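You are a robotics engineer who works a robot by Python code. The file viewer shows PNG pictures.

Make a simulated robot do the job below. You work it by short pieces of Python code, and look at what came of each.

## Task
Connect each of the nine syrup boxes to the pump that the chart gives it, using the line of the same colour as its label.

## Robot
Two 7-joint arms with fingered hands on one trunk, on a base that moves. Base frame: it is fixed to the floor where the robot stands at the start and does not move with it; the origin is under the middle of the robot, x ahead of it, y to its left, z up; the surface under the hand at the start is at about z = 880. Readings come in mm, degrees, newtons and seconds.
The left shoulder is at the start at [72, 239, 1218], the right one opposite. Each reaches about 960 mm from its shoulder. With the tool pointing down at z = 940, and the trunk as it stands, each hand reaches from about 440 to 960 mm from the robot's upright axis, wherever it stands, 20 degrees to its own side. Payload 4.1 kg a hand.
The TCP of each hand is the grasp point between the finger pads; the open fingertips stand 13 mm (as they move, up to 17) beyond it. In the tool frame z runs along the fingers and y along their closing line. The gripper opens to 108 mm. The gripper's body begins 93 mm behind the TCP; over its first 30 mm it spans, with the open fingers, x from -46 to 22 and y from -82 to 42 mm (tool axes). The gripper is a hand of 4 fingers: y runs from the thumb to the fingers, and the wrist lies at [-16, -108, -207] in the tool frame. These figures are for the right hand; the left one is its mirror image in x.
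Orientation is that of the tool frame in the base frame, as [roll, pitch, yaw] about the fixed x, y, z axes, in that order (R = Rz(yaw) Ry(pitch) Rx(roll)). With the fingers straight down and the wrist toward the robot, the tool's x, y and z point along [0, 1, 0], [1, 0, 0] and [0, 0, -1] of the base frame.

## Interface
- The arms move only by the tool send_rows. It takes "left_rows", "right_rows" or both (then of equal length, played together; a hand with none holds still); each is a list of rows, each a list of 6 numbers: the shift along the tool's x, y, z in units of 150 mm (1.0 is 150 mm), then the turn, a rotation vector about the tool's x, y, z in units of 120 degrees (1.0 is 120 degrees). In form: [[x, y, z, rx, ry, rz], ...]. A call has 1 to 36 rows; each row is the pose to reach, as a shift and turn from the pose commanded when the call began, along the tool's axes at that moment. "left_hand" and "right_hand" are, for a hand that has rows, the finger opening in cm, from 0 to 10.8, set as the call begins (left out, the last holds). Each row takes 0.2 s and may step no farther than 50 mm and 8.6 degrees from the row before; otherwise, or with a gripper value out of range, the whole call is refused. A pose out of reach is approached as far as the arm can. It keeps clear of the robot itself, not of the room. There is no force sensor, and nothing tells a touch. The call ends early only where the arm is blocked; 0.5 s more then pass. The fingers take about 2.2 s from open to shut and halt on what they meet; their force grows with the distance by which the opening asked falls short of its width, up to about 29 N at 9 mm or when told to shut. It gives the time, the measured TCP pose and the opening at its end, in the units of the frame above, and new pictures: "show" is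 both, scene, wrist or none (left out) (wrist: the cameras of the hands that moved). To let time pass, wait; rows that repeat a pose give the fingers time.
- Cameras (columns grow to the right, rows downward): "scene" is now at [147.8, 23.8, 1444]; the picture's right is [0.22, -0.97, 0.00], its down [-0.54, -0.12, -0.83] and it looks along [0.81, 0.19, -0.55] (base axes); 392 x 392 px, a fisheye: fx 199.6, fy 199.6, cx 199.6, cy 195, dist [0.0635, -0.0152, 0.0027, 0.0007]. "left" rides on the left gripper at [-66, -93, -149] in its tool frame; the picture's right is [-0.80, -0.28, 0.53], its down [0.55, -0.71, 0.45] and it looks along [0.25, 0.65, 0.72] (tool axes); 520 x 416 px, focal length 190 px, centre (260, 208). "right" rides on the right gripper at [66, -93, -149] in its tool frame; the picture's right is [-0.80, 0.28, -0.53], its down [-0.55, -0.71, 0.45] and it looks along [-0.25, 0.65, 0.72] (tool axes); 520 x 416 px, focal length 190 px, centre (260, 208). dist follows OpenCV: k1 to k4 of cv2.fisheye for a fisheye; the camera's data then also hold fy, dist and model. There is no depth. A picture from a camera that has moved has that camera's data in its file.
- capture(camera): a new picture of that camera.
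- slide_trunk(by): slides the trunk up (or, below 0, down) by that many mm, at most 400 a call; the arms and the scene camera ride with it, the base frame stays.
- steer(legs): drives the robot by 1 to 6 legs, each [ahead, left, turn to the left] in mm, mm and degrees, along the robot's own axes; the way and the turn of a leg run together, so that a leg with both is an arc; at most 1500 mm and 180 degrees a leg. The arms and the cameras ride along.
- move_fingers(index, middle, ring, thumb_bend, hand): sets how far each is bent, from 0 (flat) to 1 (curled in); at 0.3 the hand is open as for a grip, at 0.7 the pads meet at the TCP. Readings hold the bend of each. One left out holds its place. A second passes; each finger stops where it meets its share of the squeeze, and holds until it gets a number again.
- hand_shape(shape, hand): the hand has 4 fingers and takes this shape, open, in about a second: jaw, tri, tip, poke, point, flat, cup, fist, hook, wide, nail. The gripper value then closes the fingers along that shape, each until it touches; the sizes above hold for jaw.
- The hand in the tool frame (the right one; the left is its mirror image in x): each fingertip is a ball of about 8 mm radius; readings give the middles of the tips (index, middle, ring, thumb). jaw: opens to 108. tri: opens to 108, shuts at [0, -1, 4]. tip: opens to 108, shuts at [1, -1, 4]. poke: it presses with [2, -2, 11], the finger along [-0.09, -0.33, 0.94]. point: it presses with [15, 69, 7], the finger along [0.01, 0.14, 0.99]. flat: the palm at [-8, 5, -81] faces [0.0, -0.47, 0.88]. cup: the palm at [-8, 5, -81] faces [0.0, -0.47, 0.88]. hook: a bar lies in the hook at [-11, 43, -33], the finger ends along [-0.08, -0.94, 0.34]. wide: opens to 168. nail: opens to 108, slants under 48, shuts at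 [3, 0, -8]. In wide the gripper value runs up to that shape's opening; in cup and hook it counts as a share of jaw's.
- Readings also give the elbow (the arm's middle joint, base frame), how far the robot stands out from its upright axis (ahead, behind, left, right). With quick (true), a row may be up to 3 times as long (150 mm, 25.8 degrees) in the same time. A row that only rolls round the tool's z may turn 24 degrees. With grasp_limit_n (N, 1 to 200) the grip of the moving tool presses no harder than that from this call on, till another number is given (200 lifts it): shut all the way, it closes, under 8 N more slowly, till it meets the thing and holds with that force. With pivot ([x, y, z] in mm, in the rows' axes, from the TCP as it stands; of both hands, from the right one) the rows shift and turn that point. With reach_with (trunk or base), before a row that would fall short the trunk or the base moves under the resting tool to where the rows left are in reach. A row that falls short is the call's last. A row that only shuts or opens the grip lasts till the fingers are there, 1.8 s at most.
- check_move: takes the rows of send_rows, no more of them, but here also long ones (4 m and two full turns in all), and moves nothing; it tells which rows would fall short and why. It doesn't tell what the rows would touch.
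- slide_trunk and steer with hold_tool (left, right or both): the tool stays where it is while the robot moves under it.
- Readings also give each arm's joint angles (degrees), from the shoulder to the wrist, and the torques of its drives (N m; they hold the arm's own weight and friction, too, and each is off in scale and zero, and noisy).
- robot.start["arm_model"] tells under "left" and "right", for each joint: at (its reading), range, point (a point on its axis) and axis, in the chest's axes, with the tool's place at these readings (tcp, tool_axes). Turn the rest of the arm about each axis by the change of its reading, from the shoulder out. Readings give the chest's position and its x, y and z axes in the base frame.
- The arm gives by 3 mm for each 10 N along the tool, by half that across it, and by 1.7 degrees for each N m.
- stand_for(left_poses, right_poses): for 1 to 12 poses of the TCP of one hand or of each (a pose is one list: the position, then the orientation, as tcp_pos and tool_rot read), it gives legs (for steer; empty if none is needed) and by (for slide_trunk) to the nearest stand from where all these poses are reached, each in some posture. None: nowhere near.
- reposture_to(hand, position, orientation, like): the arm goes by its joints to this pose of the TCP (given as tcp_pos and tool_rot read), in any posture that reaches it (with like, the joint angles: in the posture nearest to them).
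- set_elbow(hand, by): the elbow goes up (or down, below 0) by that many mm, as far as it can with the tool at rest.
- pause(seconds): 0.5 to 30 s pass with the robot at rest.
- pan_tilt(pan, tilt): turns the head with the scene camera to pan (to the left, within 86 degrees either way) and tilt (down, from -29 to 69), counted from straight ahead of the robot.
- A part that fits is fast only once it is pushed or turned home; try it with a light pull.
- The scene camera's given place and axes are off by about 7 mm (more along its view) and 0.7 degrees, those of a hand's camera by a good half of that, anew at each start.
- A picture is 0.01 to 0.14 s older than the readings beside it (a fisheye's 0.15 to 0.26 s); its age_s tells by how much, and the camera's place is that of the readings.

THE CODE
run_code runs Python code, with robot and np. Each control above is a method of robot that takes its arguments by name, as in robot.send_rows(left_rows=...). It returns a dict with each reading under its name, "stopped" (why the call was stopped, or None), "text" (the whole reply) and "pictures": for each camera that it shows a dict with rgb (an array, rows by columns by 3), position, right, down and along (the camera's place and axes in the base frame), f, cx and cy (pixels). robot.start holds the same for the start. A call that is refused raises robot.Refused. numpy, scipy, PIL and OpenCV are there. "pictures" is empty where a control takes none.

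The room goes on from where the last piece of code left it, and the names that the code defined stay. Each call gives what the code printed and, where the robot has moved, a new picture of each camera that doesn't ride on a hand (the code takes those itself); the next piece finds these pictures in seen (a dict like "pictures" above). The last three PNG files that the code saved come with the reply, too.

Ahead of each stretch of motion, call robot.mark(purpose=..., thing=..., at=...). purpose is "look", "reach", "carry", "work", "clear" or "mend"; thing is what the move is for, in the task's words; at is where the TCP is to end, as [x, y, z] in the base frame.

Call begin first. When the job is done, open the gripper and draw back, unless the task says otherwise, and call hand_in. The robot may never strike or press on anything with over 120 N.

Request:
begin()

```text
The code runs in /workdir/runs/start0.
time_s: 0.0
left_tcp_pos: [513.1, 436.7, 977.4]
left_tool_rot: [-179.9, 0.1, 90.0]
left_opening: 107.4
left_shape: jaw
left_bend: [0.3, 0.3, 0.3, 0.3]
left_fingertips: [[-9.2, 60.7, 4.1], [10.7, 61.3, 4.0], [28.0, 61.7, 0.3], [7.1, -60.8, 2.6]]
left_joint angles: [4.5, 57.5, 5.0, 133.2, 48.3, -88.1, 34.0]
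left_joint torques: [10.64, 21.59, 8.92, 4.84, -1.63, 0.39, 0.23]
left_elbow: [126.3, 563.3, 1020.1]
right_tcp_pos: [488.5, -7.0, 1490.0]
right_tool_rot: [-180.0, -0.1, 90.0]
right_opening: 107.6
right_shape: jaw
right_bend: [0.3, 0.3, 0.3, 0.3]
right_fingertips: [[9.1, 61.2, 4.7], [-9.6, 61.9, 4.0], [-28.3, 60.7, 0.5], [-6.8, -60.8, 1.9]]
right_joint angles: [125.5, 44.5, -50.3, 98.2, 98.1, -115.3, 84.3]
right_joint torques: [12.75, 4.16, 4.22, -4.77, -1.15, 0.01, 0.08]
right_elbow: [361.6, -308.2, 1507.5]
trunk travel left (down, up): [-725.0, 215.0]
robot x, y, heading: [2.7, -2.2, 0.0]
stands out: [595.0, 289.0, 650.0, 382.0]
chest position: [3.0, 2.1, 1219.4]
chest axes: [[1.0, 0.0, -0.0031], [0.0, 1.0, -0.0016], [0.0031, 0.0016, 1.0]]
head pan, tilt: [13.0, 33.3]
at 0 s; pictures: scene
```

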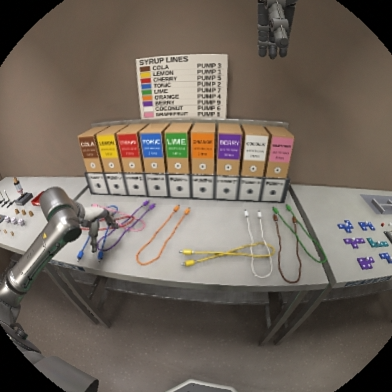

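```python
import numpy as np, cv2, json
from PIL import Image
print(robot.start.keys())
print(robot.start['text'])
print(robot.start['arm_model'])
def save(p,name,scale=3,crop=None):
    im=p['rgb'] if isinstance(p,dict) else p
    if crop is not None:
        x0,y0,x1,y1=crop; im=im[y0:y1,x0:x1]
    im=cv2.resize(im,None,fx=scale,fy=scale,interpolation=cv2.INTER_CUBIC)
    Image.fromarray(im).save(name)
r=robot.capture(camera='scene'); print(r['text']); S0=r['pictures']['scene']
print({k:v for k,v in S0.items() if k!='rgb'})
r=robot.capture(camera='left'); L0=r['pictures']['left']
r=robot.capture(camera='right'); R0=r['pictures']['right']
print({k:v for k,v in L0.items() if k!='rgb'})
save(S0,'s.png',4,(30,40,360,320)); save(L0,'l.png',2); save(R0,'r.png',2)
```

```text
dict_keys(['stopped', 'text', 'time_s', 'left_tcp_pos', 'left_tool_rot', 'left_opening', 'left_shape', 'left_bend', 'left_fingertips', 'left_joint angles', 'left_joint torques', 'left_elbow', 'right_tcp_pos', 'right_tool_rot', 'right_opening', 'right_shape', 'right_bend', 'right_fingertips', 'right_joint angles', 'right_joint torques', 'right_elbow', 'trunk travel left (down, up)', 'robot x, y, heading', 'stands out', 'chest position', 'chest axes', 'head pan, tilt', 'pictures', 'arm_model'])
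time_s: 0.0
left_tcp_pos: [513.1, 436.7, 977.4]
left_tool_rot: [-179.9, 0.1, 90.0]
left_opening: 107.4
left_shape: jaw
left_bend: [0.3, 0.3, 0.3, 0.3]
left_fingertips: [[-9.2, 60.7, 4.1], [10.7, 61.3, 4.0], [28.0, 61.7, 0.3], [7.1, -60.8, 2.6]]
left_joint angles: [4.5, 57.5, 5.0, 133.2, 48.3, -88.1, 34.0]
left_joint torques: [10.64, 21.59, 8.92, 4.84, -1.63, 0.39, 0.23]
left_elbow: [126.3, 563.3, 1020.1]
right_tcp_pos: [488.5, -7.0, 1490.0]
right_tool_rot: [-180.0, -0.1, 90.0]
right_opening: 107.6
right_shape: jaw
right_bend: [0.3, 0.3, 0.3, 0.3]
right_fingertips: [[9.1, 61.2, 4.7], [-9.6, 61.9, 4.0], [-28.3, 60.7, 0.5], [-6.8, -60.8, 1.9]]
right_joint angles: [125.5, 44.5, -50.3, 98.2, 98.1, -115.3, 84.3]
right_joint torques: [12.75, 4.16, 4.22, -4.77, -1.15, 0.01, 0.08]
right_elbow: [361.6, -308.2, 1507.5]
trunk travel left (down, up): [-725.0, 215.0]
robot x, y, heading: [2.7, -2.2, 0.0]
stands out: [595.0, 289.0, 650.0, 382.0]
chest position: [3.0, 2.1, 1219.4]
chest axes: [[1.0, 0.0, -0.0031], [0.0, 1.0, -0.0016], [0.0031, 0.0016, 1.0]]
head pan, tilt: [13.0, 33.3]
{'left': {'at': [4.46, 57.53, 4.98, 133.18, 48.26, -88.13, 34.04], 'range': [[-66.0, 170.0], [-23.0, 147.0], [-147.0, 147.0], [2.0, 144.0], [-164.0, 164.0], [-115.0, 115.0], [-172.0, 172.0]], 'point': [[66.3, 163.7, 0.8], [68.0, 237.3, 1.0], [75.0, 334.2, -60.3], [122.5, 561.1, -198.5], [216.9, 521.8, -157.4], [398.4, 450.0, -28.7], [431.7, 450.1, -72.4]], 'axis': [[0.0009, -0.9549, -0.297], [0.9967, -0.0231, 0.0773], [-0.0609, -0.8438, 0.5332], [0.1392, -0.5361, -0.8326], [-0.679, 0.5603, -0.4743], [-0.4452, -0.8281, -0.3408], [-0.6056, -0.0019, 0.7958]], 'slides': [False, False, False, False, False, False, False], 'tcp': [507.6, 434.3, -235.2], 'tool_axes': [[-0.0003, 1.0, 0.0022], [1.0, 0.0003, 0.0047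], [0.0047, 0.0022, -1.0]]}, 'right': {'at': [125.49, 44.52, -50.27, 98.25, 98.12, -115.31, 84.29], 'range': [[-66.0, 170.0], [-23.0, 147.0], [-147.0, 147.0], [2.0, 144.0], [-164.0, 164.0], [-115.0, 115.0], [-172.0, 172.0]], 'point': [[66.3, -167.6, 0.2], [83.9, -231.1, 33.0], [166.7, -264.1, 105.4], [357.4, -313.7, 289.8], [359.7, -223.8, 353.7], [369.1, -28.7, 482.0], [402.5, -28.6, 438.2]], 'axis': [[-0.0009, -0.9558, 0.294], [0.583, -0.2394, -0.7764], [0.7214, -0.2871, 0.6302], [-0.6873, -0.4088, 0.6005], [-0.1878, 0.8985, 0.3967], [0.7918, -0.1005, 0.6025], [0.6057, 0.0021, -0.7957]], 'slides': [False, False, False, False, False, False, False], 'tcp': [478.4, -11.9, 275.6], 'tool_axes': [[-0.0005, 1.0, 0.0023], [1.0, 0.0005, 0.0049], [0.0049, 0.0023, -1.0]]}}
taken
{'position': array([ 147.8,   23.8, 1444. ]), 'right': array([ 2.244e-01, -9.745e-01,  9.000e-04]), 'down': array([-0.5369, -0.1244, -0.8344]), 'along': array([ 0.8132,  0.1868, -0.5511]), 'f': 199.6, 'cx': 199.6, 'cy': 195.0, 'fy': 199.6, 'dist': array([ 0.0635, -0.0152,  0.0027,  0.0007]), 'model': 'fisheye', 'age_s': 0.207}
{'position': array([ 422.1,  371.4, 1127.7]), 'right': array([-0.2838, -0.7982, -0.5313]), 'down': array([-0.7065,  0.5487, -0.447 ]), 'along': array([ 0.6484,  0.2485, -0.7197]), 'f': 189.5, 'cx': 260.0, 'cy': 208.0, 'age_s': 0.035}
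at 0 s; pictures: s.png, l.png, r.png
```

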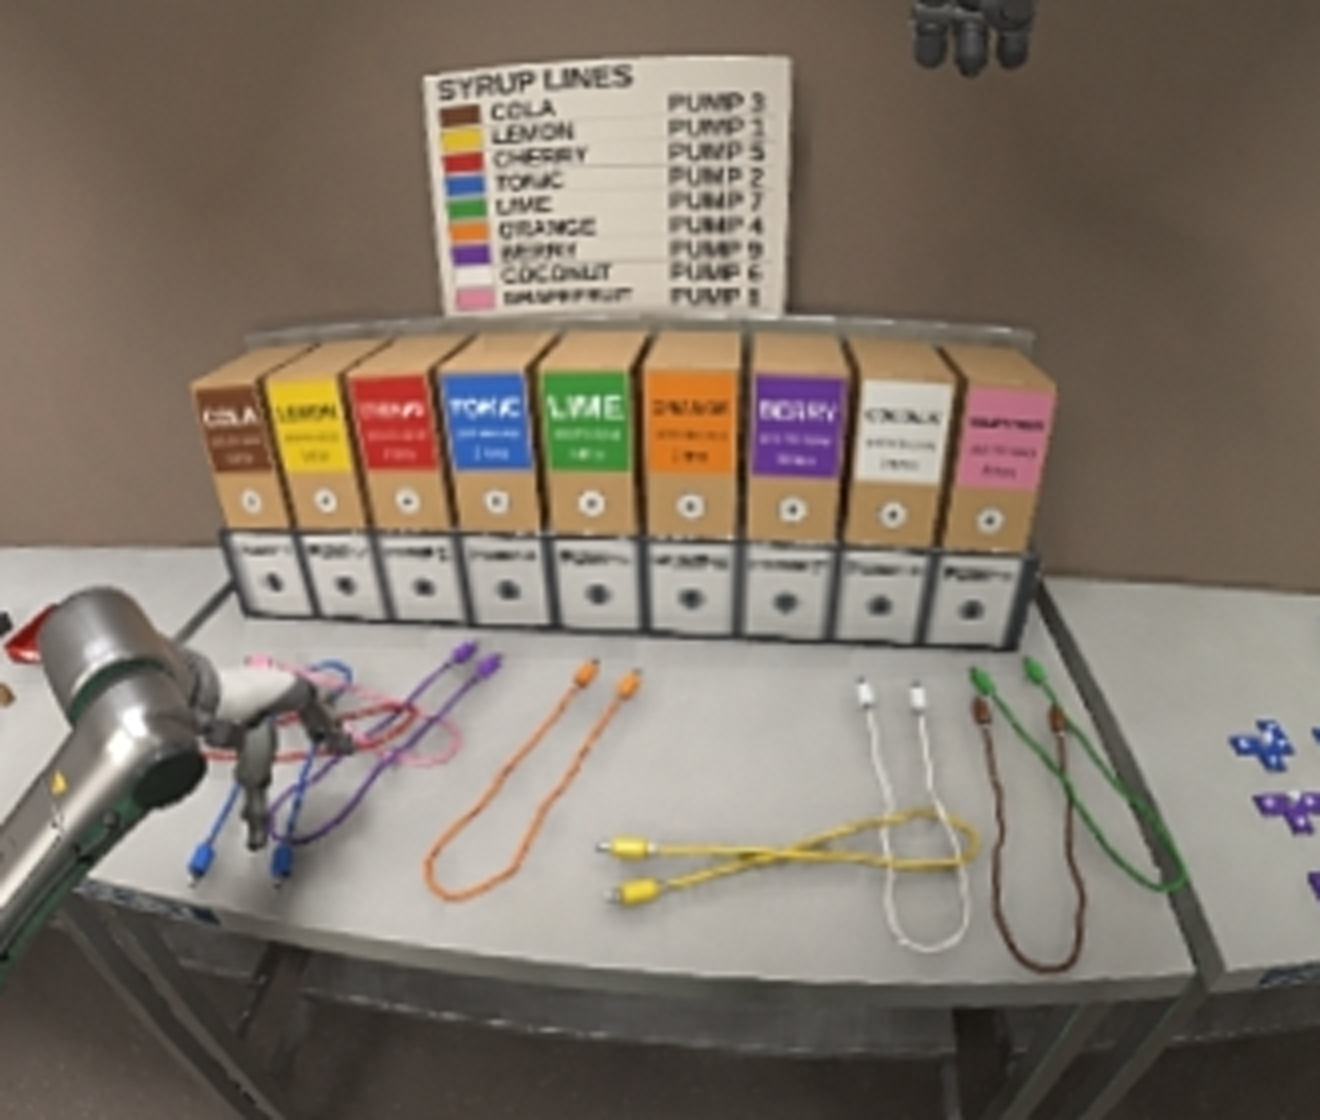

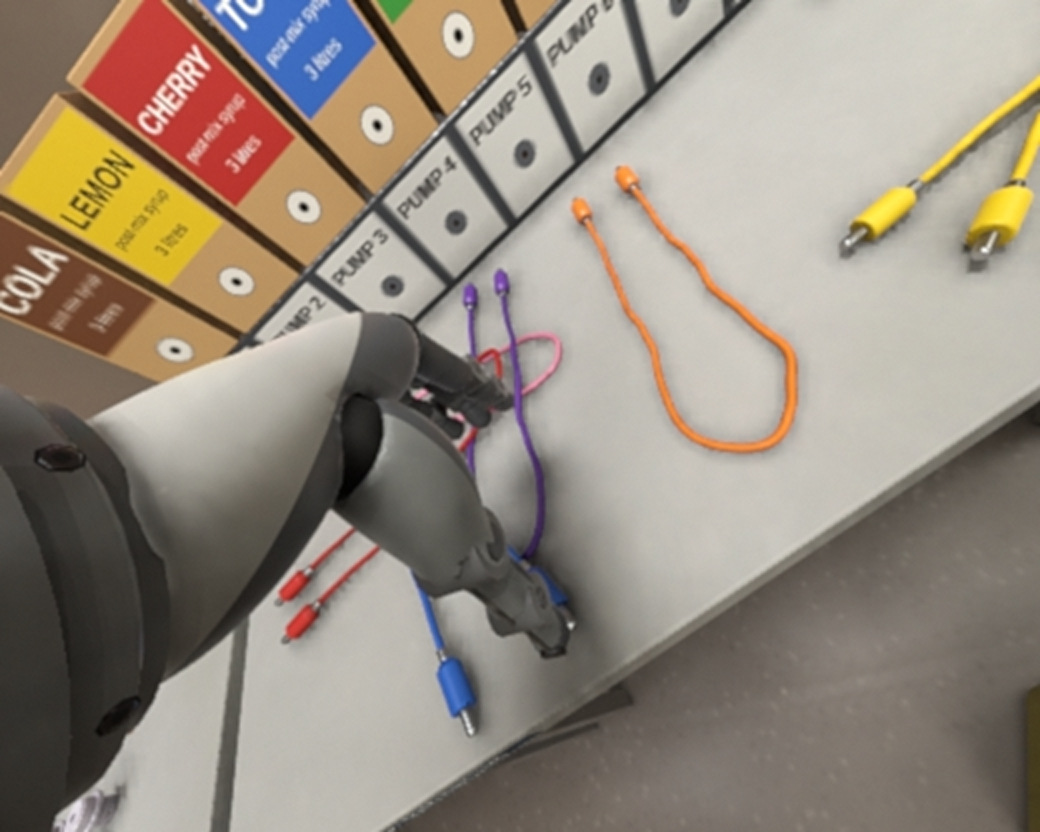

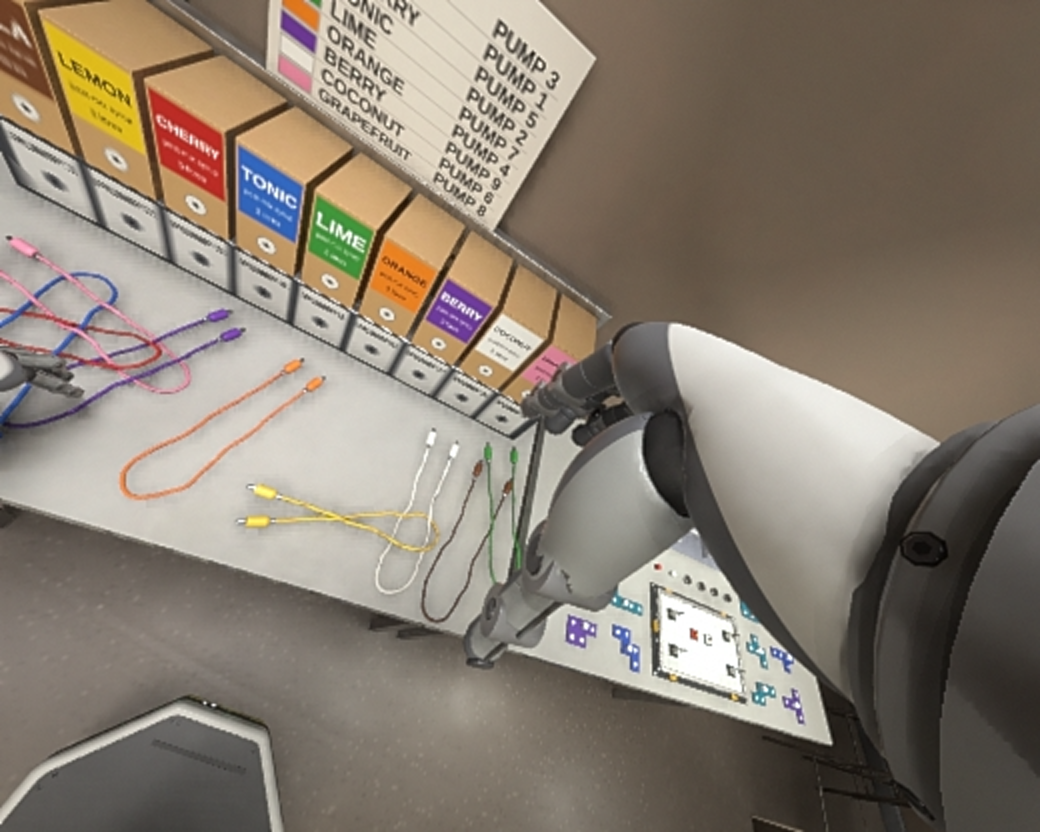

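```python
from scipy.spatial.transform import Rotation as Rot
from scipy.optimize import least_squares
def ray(p,u,v):
    x=(u-p['cx'])/p['f']; y=(v-p['cy'])/p.get('fy',p['f'])
    if p.get('model')=='fisheye':
        td=np.hypot(x,y); t=td; k=p['dist']
        for _ in range(20):
            f=t*(1+k[0]*t**2+k[1]*t**4+k[2]*t**6+k[3]*t**8)-td
            d=1+3*k[0]*t**2+5*k[1]*t**4+7*k[2]*t**6+9*k[3]*t**8
            t-=f/d
        s=np.sin(t)/max(td,1e-9); d=np.array([x*s,y*s,np.cos(t)])
    else: d=np.array([x,y,1.]); d/=np.linalg.norm(d)
    return d[0]*np.array(p['right'])+d[1]*np.array(p['down'])+d[2]*np.array(p['along'])
def proj(p,X):
    X=np.atleast_2d(X)-p['position']
    c=np.stack([X@p['right'],X@p['down'],X@p['along']],1)
    if p.get('model')=='fisheye':
        r=np.hypot(c[:,0],c[:,1]); t=np.arctan2(r,c[:,2]); k=p['dist']
        td=t*(1+k[0]*t**2+k[1]*t**4+k[2]*t**6+k[3]*t**8); s=td/np.maximum(r,1e-9)
        o=np.stack([p['cx']+p['f']*c[:,0]*s,p['cy']+p['fy']*c[:,1]*s],1)
    else:
        z=np.where(c[:,2]>1e-3,c[:,2],1e-3)
        o=np.stack([p['cx']+p['f']*c[:,0]/z,p['cy']+p['f']*c[:,1]/z],1)
    return o[0] if len(o)==1 else o
def onz(p,u,v,z):
    d=ray(p,u,v); return p['position']+d*(z-p['position'][2])/d[2]
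def tri(obs):
    A=np.zeros((3,3)); b=np.zeros(3)
    for p,u,v in obs:
        d=ray(p,u,v); M=np.eye(3)-np.outer(d,d); A+=M; b+=M@p['position']
    X=np.linalg.solve(A,b)
    return X,[np.round(proj(p,X)-[u,v],1) for p,u,v in obs]
def zoom(p,name,crop,scale,step=10):
    im=p['rgb'] if isinstance(p,dict) else p
    x0,y0,x1,y1=[int(c) for c in crop]; x0=max(x0,0); y0=max(y0,0); im=im[y0:y1,x0:x1]
    im=cv2.resize(im,None,fx=scale,fy=scale,interpolation=cv2.INTER_CUBIC).copy()
    for x in range((x0//step+1)*step,x1,step):
        X=int((x-x0+.5)*scale); cv2.line(im,(X,0),(X,8),(255,255,0),1); cv2.putText(im,str(x),(X-12,20),0,.4,(255,255,0),1)
    for y in range((y0//step+1)*step,y1,step):
        Y=int((y-y0+.5)*scale); cv2.line(im,(0,Y),(8,Y),(255,255,0),1); cv2.putText(im,str(y),(10,Y+4),0,.4,(255,255,0),1)
    Image.fromarray(im).save(name)
# left picture, right picture, scene (from the enlargements)
def sc(u,v): return (S0,u/4+30-.375,v/4+40-.375)
def lc(u,v): return (L0,u/2-.25,v/2-.25)
def rc(u,v): return (R0,u/2-.25,v/2-.25)
bs=[(252,500),(325,499),(407,500),(497,501),(591,503),(690,506),(792,510),(892,514),(989,520)]
bl=[(175,349),(236,281),(304,207),(377,125),(458,35)]
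br=[(27,107),(116,159),(195,205),(266,245),(330,282),(387,314),(438,344),(485,371)]
for i in range(8):
    o=[sc(*bs[i]),rc(*br[i])]+([lc(*bl[i])] if i<5 else [])
    print(i,*tri(o))
ps=[(273,581),(345,585),(424,588),(508,591),(598,594),(691,598),(786,602),(880,606),(971,609)]
pl={2:(393,286),3:(456,222),4:(525,154),5:(599,78)}
pr=[(52,180),(131,221),(201,259),(263,291),(320,322),(372,350),(419,374),(462,397),(502,418)]
for i in range(9):
    o=[sc(*ps[i]),rc(*pr[i])]+([lc(*pl[i])] if i in pl else [])
    print(i,*tri(o))
print('orange',tri([sc(586,674),lc(582,210),rc(293,368)]),tri([sc(628,686),lc(627,178),rc(315,384)]))
print('yellow',tri([sc(627,847),lc(886,213),rc(264,491)]),tri([sc(637,891),lc(1001,213),rc(257,522)]))
zoom(L0,'l.png',(130,60,330,260),5);zoom(L0,'l2.png',(400,60,520,160),8); zoom(L0,'l3.png',(130,260,310,390),6)
```

```text
0 [ 866.02681966  746.2650732  1059.70442728] [array([0.4, 0. ]), array([-2.6, -1.4]), array([ 1.3, -0.4])]
1 [ 878.78831362  635.71975307 1060.98085689] [array([0.5, 0.2]), array([-2.3, -1.6]), array([ 1.2, -0.6])]
2 [ 893.36990081  525.72968717 1060.48165336] [array([0.3, 0.3]), array([-1.7, -1.5]), array([ 1.4, -0.7])]
3 [ 910.51258639  415.90725572 1060.44668874] [array([0.1, 0.2]), array([-1.1, -1.4]), array([ 2. , -0.6])]
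4 [ 925.87262466  305.0934763  1060.54404741] [array([0.2, 0.3]), array([-1. , -1.7]), array([ 2.5, -0.7])]
5 [ 928.64147619  189.2765831  1069.24547277] [array([ 0.6, -0. ]), array([-0.7, -0.3])]
6 [ 937.70647896   79.42027568 1072.87277138] [array([ 0.2, -0.1]), array([-0.3, -0.1])]
7 [ 947.73209231  -28.49347518 1076.92671224] [array([ 0.1, -0.1]), array([-0.2,  0. ])]
0 [862.07867343 744.57536053 941.43756966] [array([0.4, 0.1]), array([-1.2, -0.6])]
1 [881.73449348 637.83300564 936.87835348] [array([0.5, 0.1]), array([-1.1, -0.5])]
2 [893.63218778 524.82144732 940.6116186 ] [array([ 0.2, -0.1]), array([-1.4, -1. ]), array([ 1.6, -0.2])]
3 [910.68563963 415.75309077 940.716685  ] [array([ 0.1, -0.2]), array([-0.9, -0.9]), array([1.6, 0. ])]
4 [926.77352167 304.48374067 940.04138695] [array([-0. ,  0.1]), array([-0.6, -1.2]), array([ 2. , -0.3])]
5 [941.48508794 192.62150815 941.1536064 ] [array([-0. ,  0.1]), array([-0.5, -1.4]), array([ 2.7, -0.3])]
6 [945.16636041  78.76337498 950.5885921 ] [array([ 0.1, -0.1]), array([-0.2,  0. ])]
7 [956.80225704 -30.27423342 953.7242163 ] [array([-0.1, -0.1]), array([0. , 0.1])]
8 [ 968.24794284 -138.16730286  958.26838634] [array([-0.2, -0.1]), array([0.1, 0.1])]
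orange (array([831.44867985, 291.16689623, 890.82824832]), [array([0. , 0.2]), array([ 2.8, -0.3]), array([-0.7, -1.7])]) (array([825.83765247, 238.93652931, 889.35335209]), [array([ 0.1, -0.2]), array([2.5, 0.3]), array([-0.5, -1.2])])
yellow (array([599.3534296, 175.396318 , 889.2859832]), [array([ 0.2, -0.3]), array([2.8, 1.2]), array([-0. , -0.7])]) (array([554.16447642, 153.07244331, 889.23870243]), [array([ 0.4, -0.4]), array([5.7, 2.3]), array([ 0.1, -1.3])])
at 0 s; pictures: l.png, l2.png, l3.png
```

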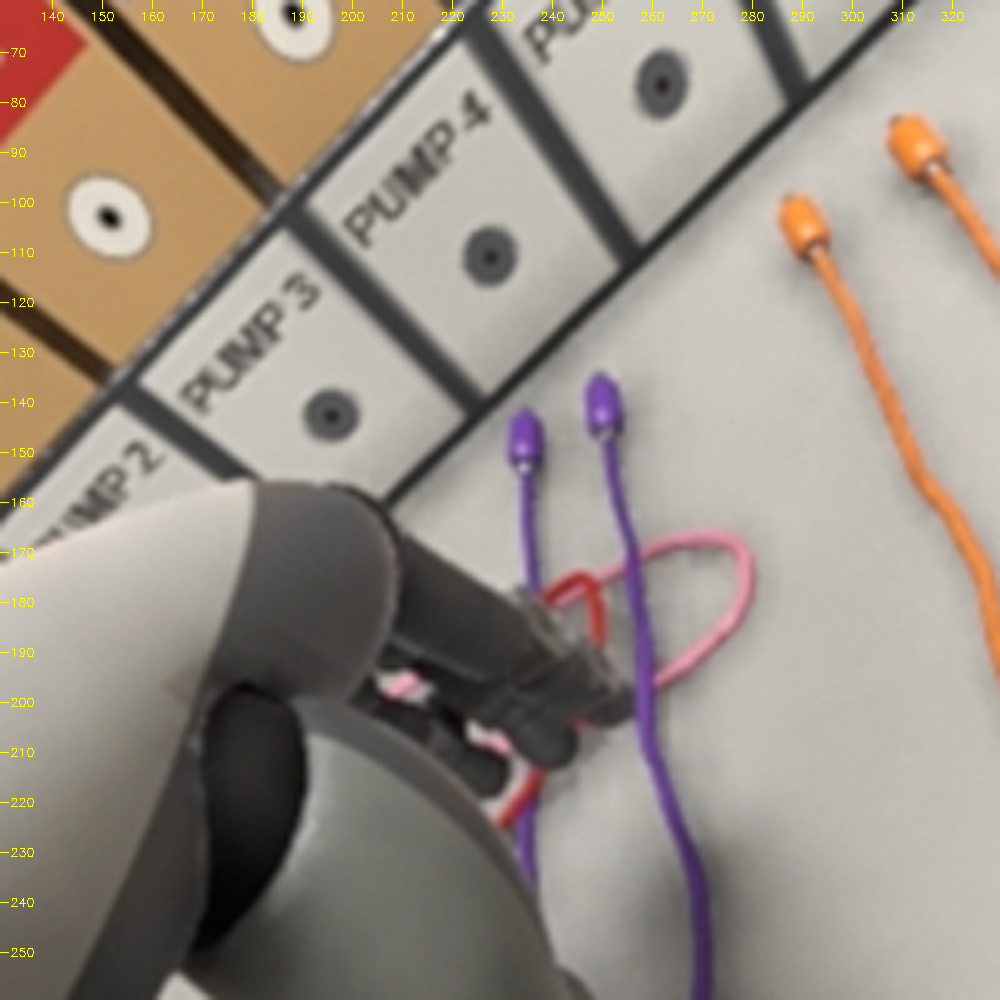

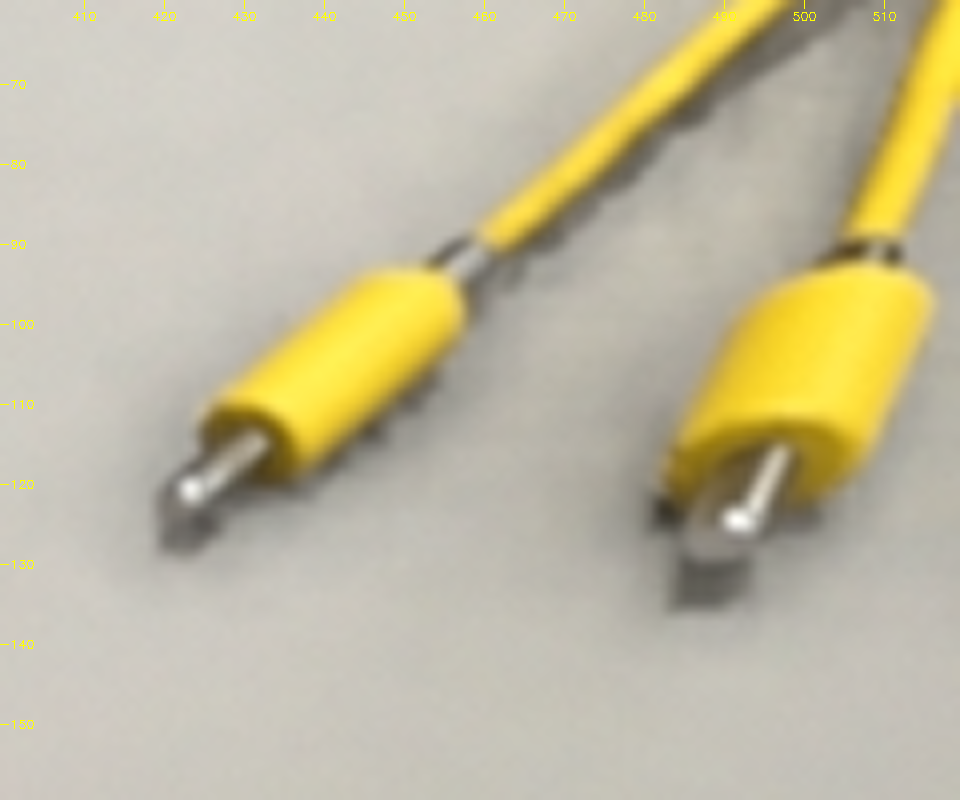

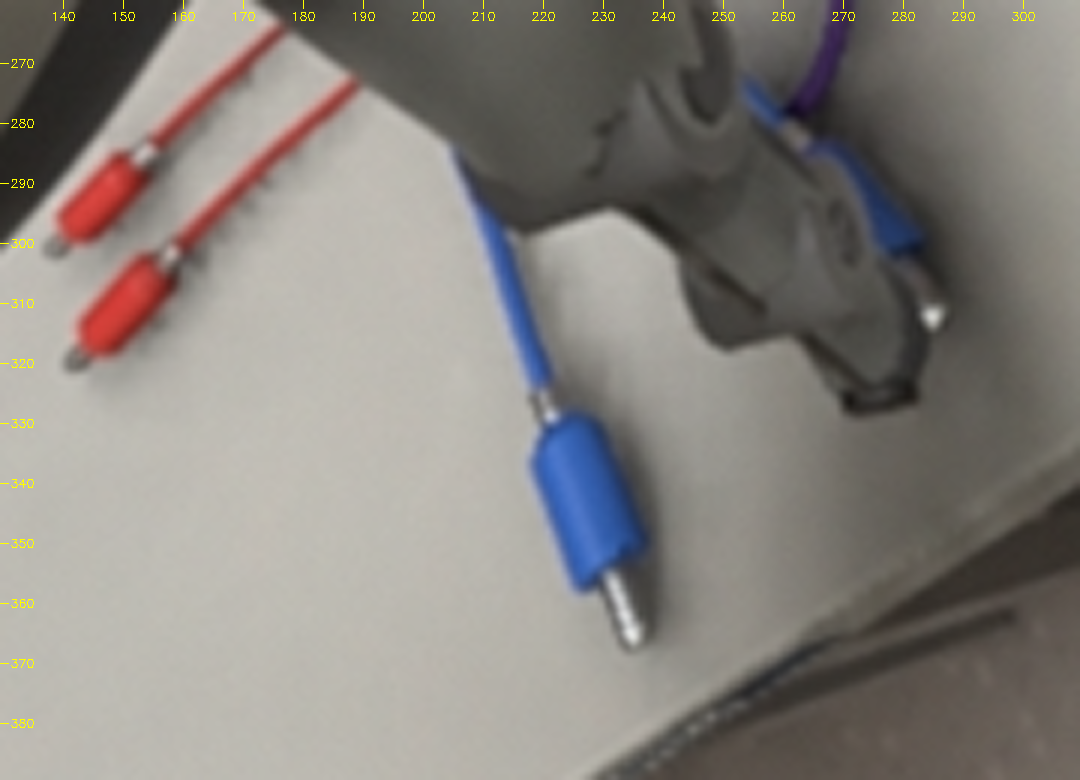

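```python
def topview(p,name,x0=400,x1=1000,y0=-350,y1=900,z=886,s=1.2,grid=100):
    xs=np.arange(x1,x0,-1/s); ys=np.arange(y1,y0,-1/s)
    Y,X=np.meshgrid(ys,xs); P=np.stack([X.ravel(),Y.ravel(),np.full(X.size,z)],1)
    uv=proj(p,P).astype(np.float32).reshape(X.shape+(2,))
    im=cv2.remap(p['rgb'],uv[...,0],uv[...,1],cv2.INTER_CUBIC)
    for x in range(int(np.ceil(x0/grid))*grid,int(x1),grid):
        r=int((x1-x)*s); cv2.putText(im,str(x),(2,r+4),0,.45,(0,255,255),1)
        for y in range(int(np.ceil(y0/grid))*grid,int(y1),grid):
            c=int((y1-y)*s); cv2.drawMarker(im,(c,r),(0,255,255),cv2.MARKER_CROSS,7,1)
    for y in range(int(np.ceil(y0/grid))*grid,int(y1),grid):
        cv2.putText(im,str(y),(int((y1-y)*s)-12,12),0,.45,(0,255,255),1)
    if name: Image.fromarray(im).save(name)
    return im
topview(S0,'a.png');topview(R0,'b.png');topview(L0,'c.png')
```

```text
at 0 s; pictures: a.png, b.png, c.png
```

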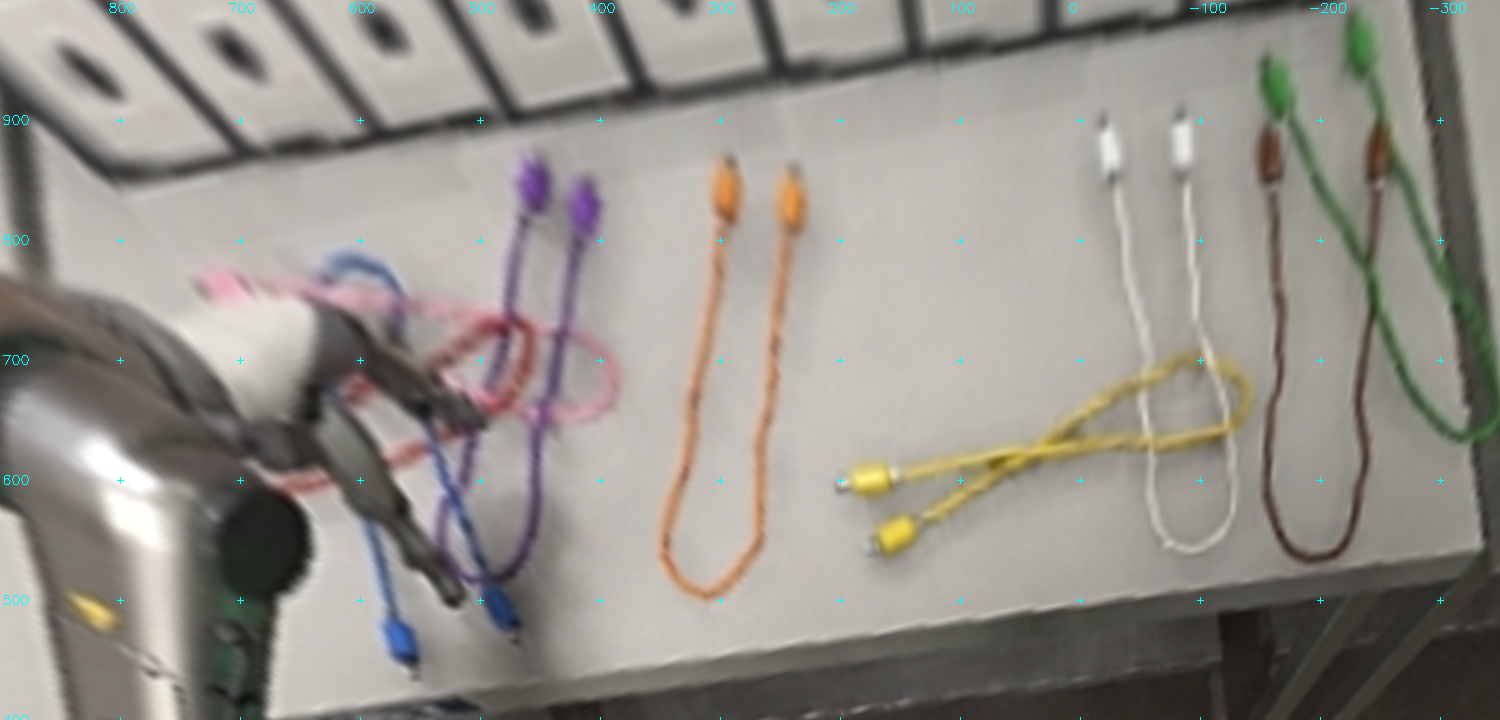

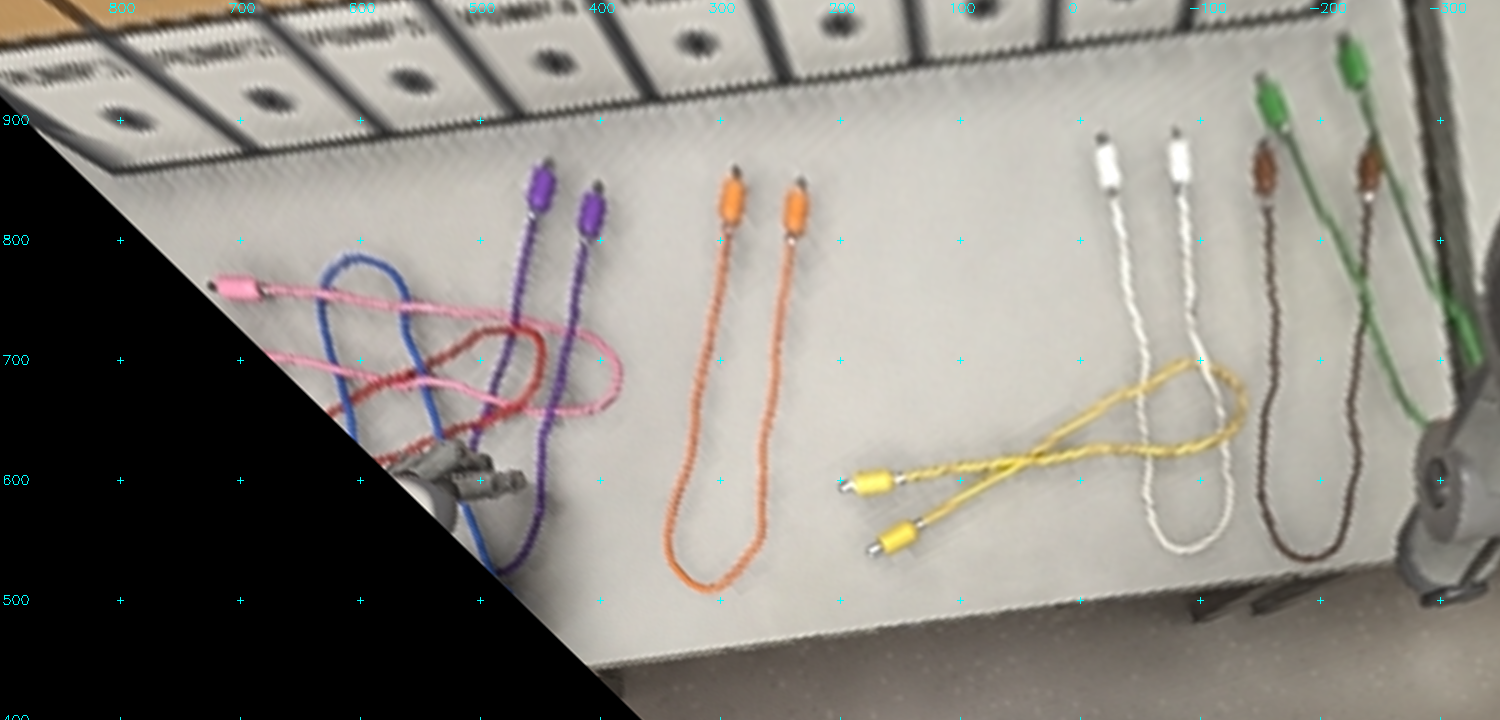

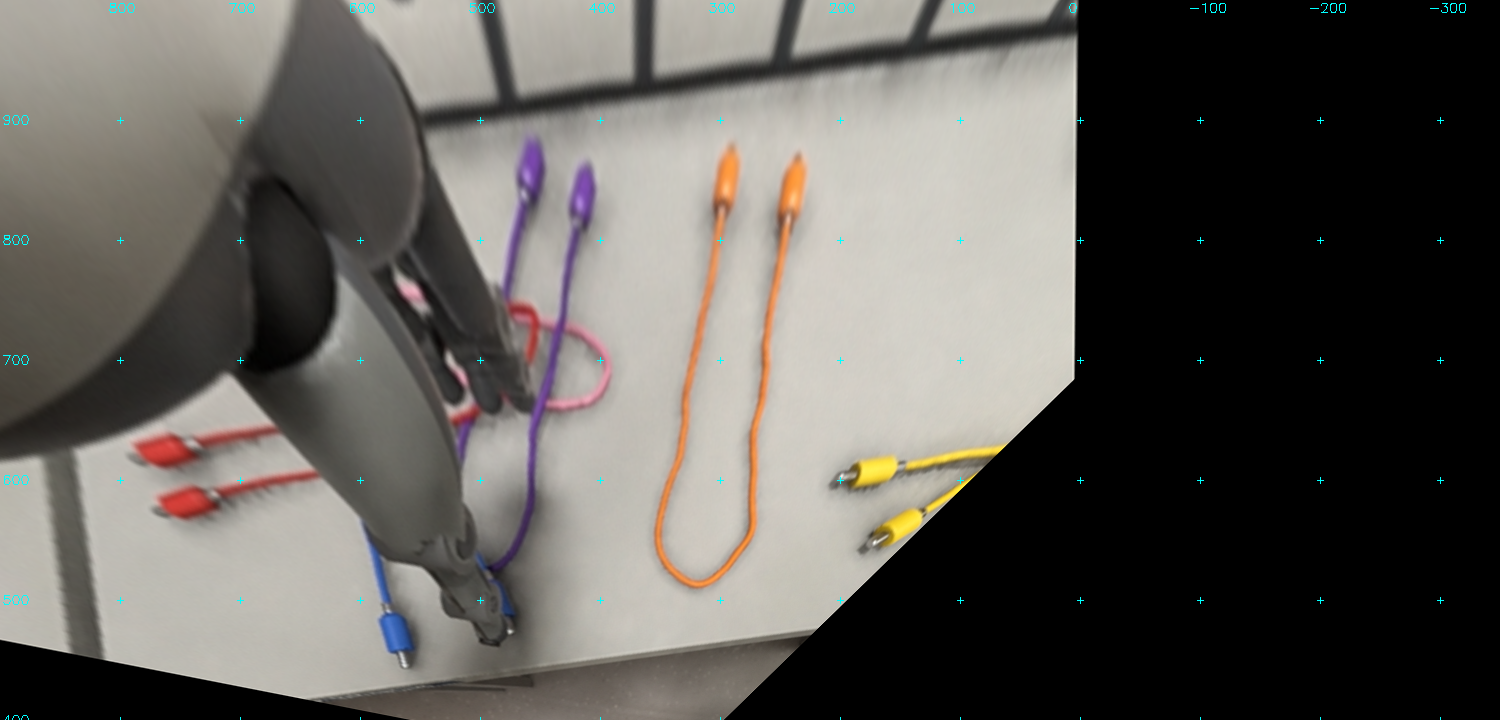

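```python
def cap(cam,n=1):
    ims=[]
    for i in range(n):
        r=robot.capture(camera=cam); p=r['pictures'][cam]; ims.append(p['rgb'].astype(np.float32))
    p=dict(p); p['rgb']=np.clip(np.mean(ims,0)+.5,0,255).astype(np.uint8); p['sd']=float(np.std(ims,0).mean())
    return p
R0=cap('right',6); L0=cap('left',6); S0=cap('scene',6); print(R0['sd'],L0['sd'],S0['sd'])
print(r.keys())
zoom(R0,'a.png',(110,200,280,320),7); zoom(R0,'b.png',(0,100,130,230),8); zoom(S0,'c.png',(40,170,180,290),8)
```

```text
5.761463642120361 5.522858619689941 0.6495644450187683
dict_keys(['stopped', 'text', 'taken', 'pictures'])
at 0 s; pictures: a.png, b.png, c.png
```

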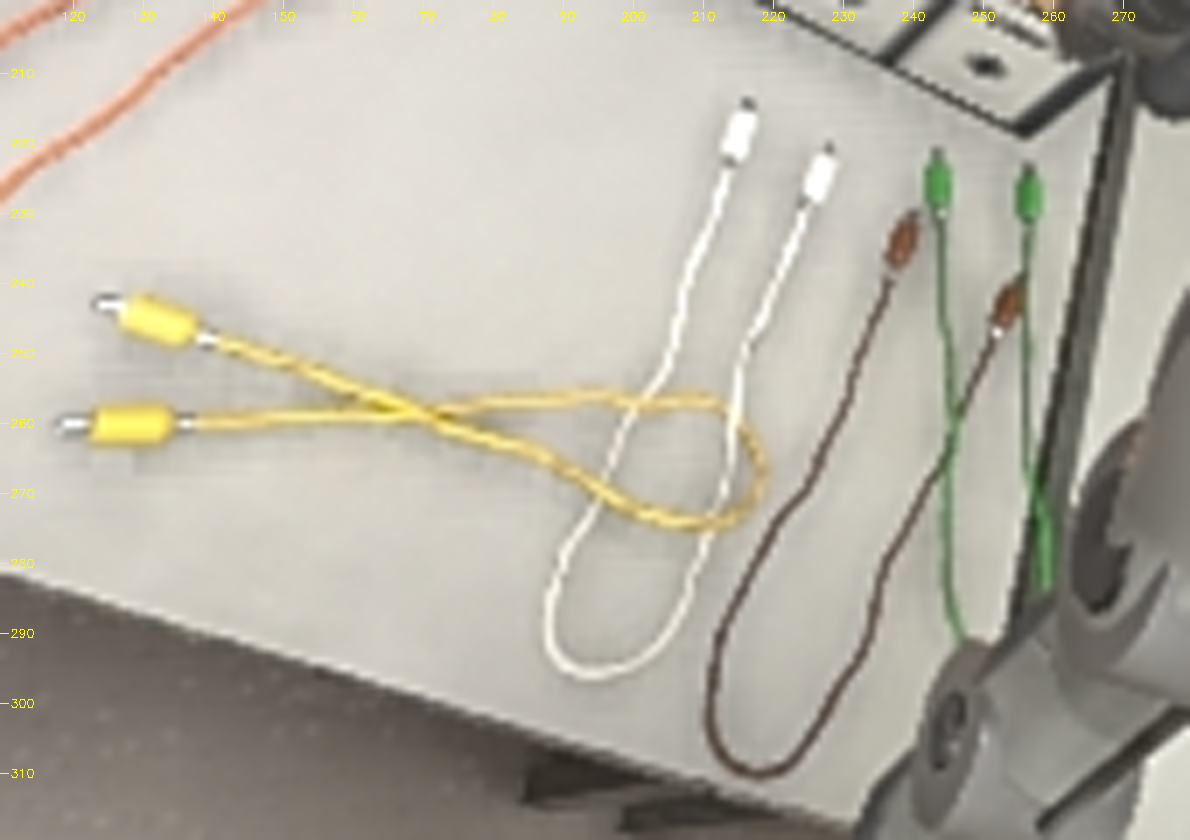

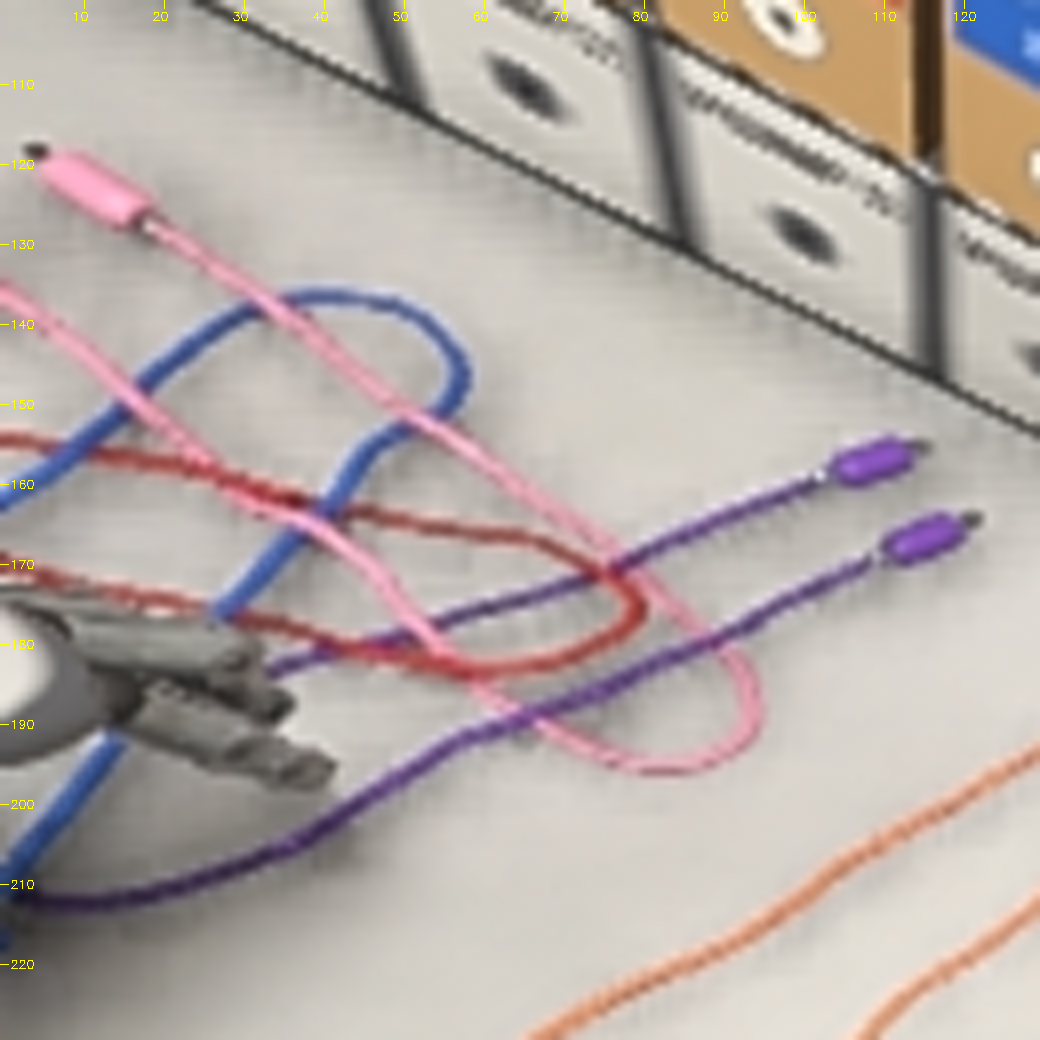

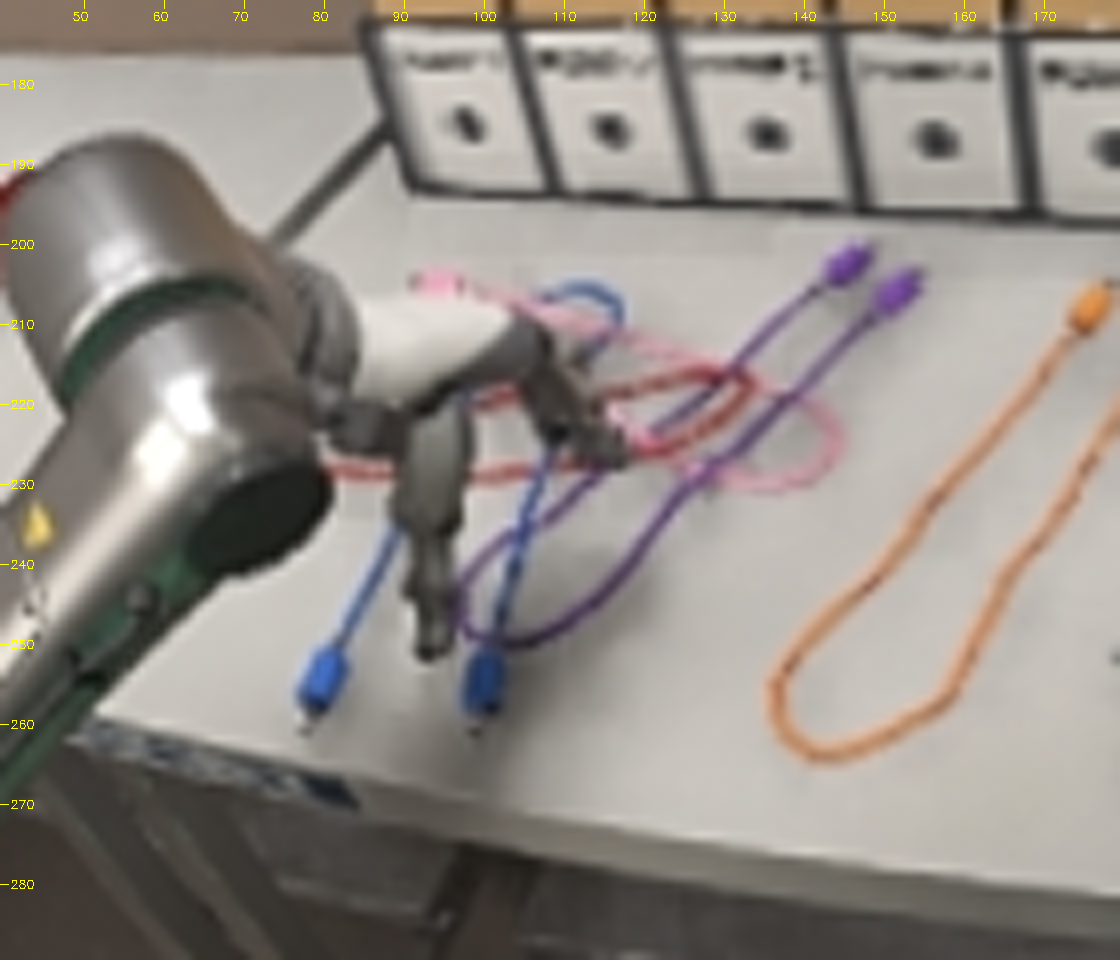

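```python
ST=robot.start
def RM(rpy): return Rot.from_euler('xyz',rpy,degrees=True).as_matrix()
def RPY(R): return Rot.from_matrix(R).as_euler('xyz',degrees=True)
AM=ST['arm_model']
def chest(st):
    return np.array(st['chest position'],float),np.array(st['chest axes'],float).T
def rodr(a,t):
    K=np.array([[0,-a[2],a[1]],[a[2],0,-a[0]],[-a[1],a[0],0]]); return np.eye(3)+np.sin(t)*K+(1-np.cos(t))*K@K
_AM={h:dict(at=np.array(AM[h]['at']),pt=np.array(AM[h]['point']),ax=np.array(AM[h]['axis'])/np.linalg.norm(AM[h]['axis'],axis=1)[:,None],
    tcp=np.array(AM[h]['tcp']),R=Rot.from_matrix(np.array(AM[h]['tool_axes']).T).as_matrix(),rng=np.array(AM[h]['range'])) for h in AM}
def fk(h,q,ch):
    m=_AM[h]; R=np.eye(3); t=np.zeros(3); pts=[];axs=[]
    for i in range(7):
        pts.append(R@m['pt'][i]+t); axs.append(R@m['ax'][i])
        Ri=rodr(m['ax'][i],np.radians(q[i]-m['at'][i])); ti=m['pt'][i]-Ri@m['pt'][i]
        t=R@ti+t; R=R@Ri
    c,C=ch
    return c+C@(R@m['tcp']+t),C@R@m['R'],c+np.array(pts)@C.T,np.array(axs)@C.T
for h in ['left','right']:
    p,R,pts,axs=fk(h,ST[h+'_joint angles'],chest(ST)); print(p,RPY(R)); print(np.round((pts-p)@R))
im=cv2.resize(S0['rgb'],None,fx=3,fy=3,interpolation=cv2.INTER_CUBIC)
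for X in [L0['position'],R0['position'],ST['left_tcp_pos']]+list(fk('left',ST['left_joint angles'],chest(ST))[2][3:]):
    u=proj(S0,np.array(X)); print(u); cv2.circle(im,tuple(((u+.5)*3).astype(int)),5,(0,255,0),1)
Image.fromarray(im).save('a.png')
def overlay_tips(p,st,h,name,scale=2):
    im=cv2.resize(p['rgb'],None,fx=scale,fy=scale,interpolation=cv2.INTER_CUBIC)
    P=np.array(st[h+'_tcp_pos']);R=RM(st[h+'_tool_rot'])
    for t in list(st[h+'_fingertips'])+[[0,0,0]]:
        X=P+R@np.array(t); u=proj(p,X); d=(X-p['position'])@p['along']
        cv2.circle(im,tuple(((u+.5)*scale).astype(int)),int(8*p['f']/d*scale),(0,255,0),1)
    Image.fromarray(im).save(name)
overlay_tips(L0,ST,'left','b.png');overlay_tips(R0,ST,'right','c.png')
```

```text
[510.11142936 435.58440425 982.28121317] [1.79840708e+02 1.03957314e-02 8.99362813e+01]
[[-270. -440. -239.]
 [-197. -438. -239.]
 [-100. -432. -177.]
 [ 127. -385.  -38.]
 [  88. -290.  -79.]
 [  16. -108. -207.]
 [  16.  -75. -163.]]
[ 482.48130569   -9.23969629 1493.57903377] [ 1.79902123e+02 -5.87736862e-02  8.99882936e+01]
[[-157. -414.  273.]
 [-220. -396.  240.]
 [-253. -313.  168.]
 [-302. -121.  -16.]
 [-212. -118.  -79.]
 [ -16. -108. -207.]
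 [ -16.  -75. -163.]]
[ 90.43598127 223.88070393]
[220.57405334 -73.66124111]
[105.5965097 236.559886 ]
[ -1.6839985  308.53304091]
[ 17.28150775 279.84640246]
[ 55.73538721 204.34919305]
[ 69.80201556 210.48379955]
at 0 s; pictures: a.png, b.png, c.png
```

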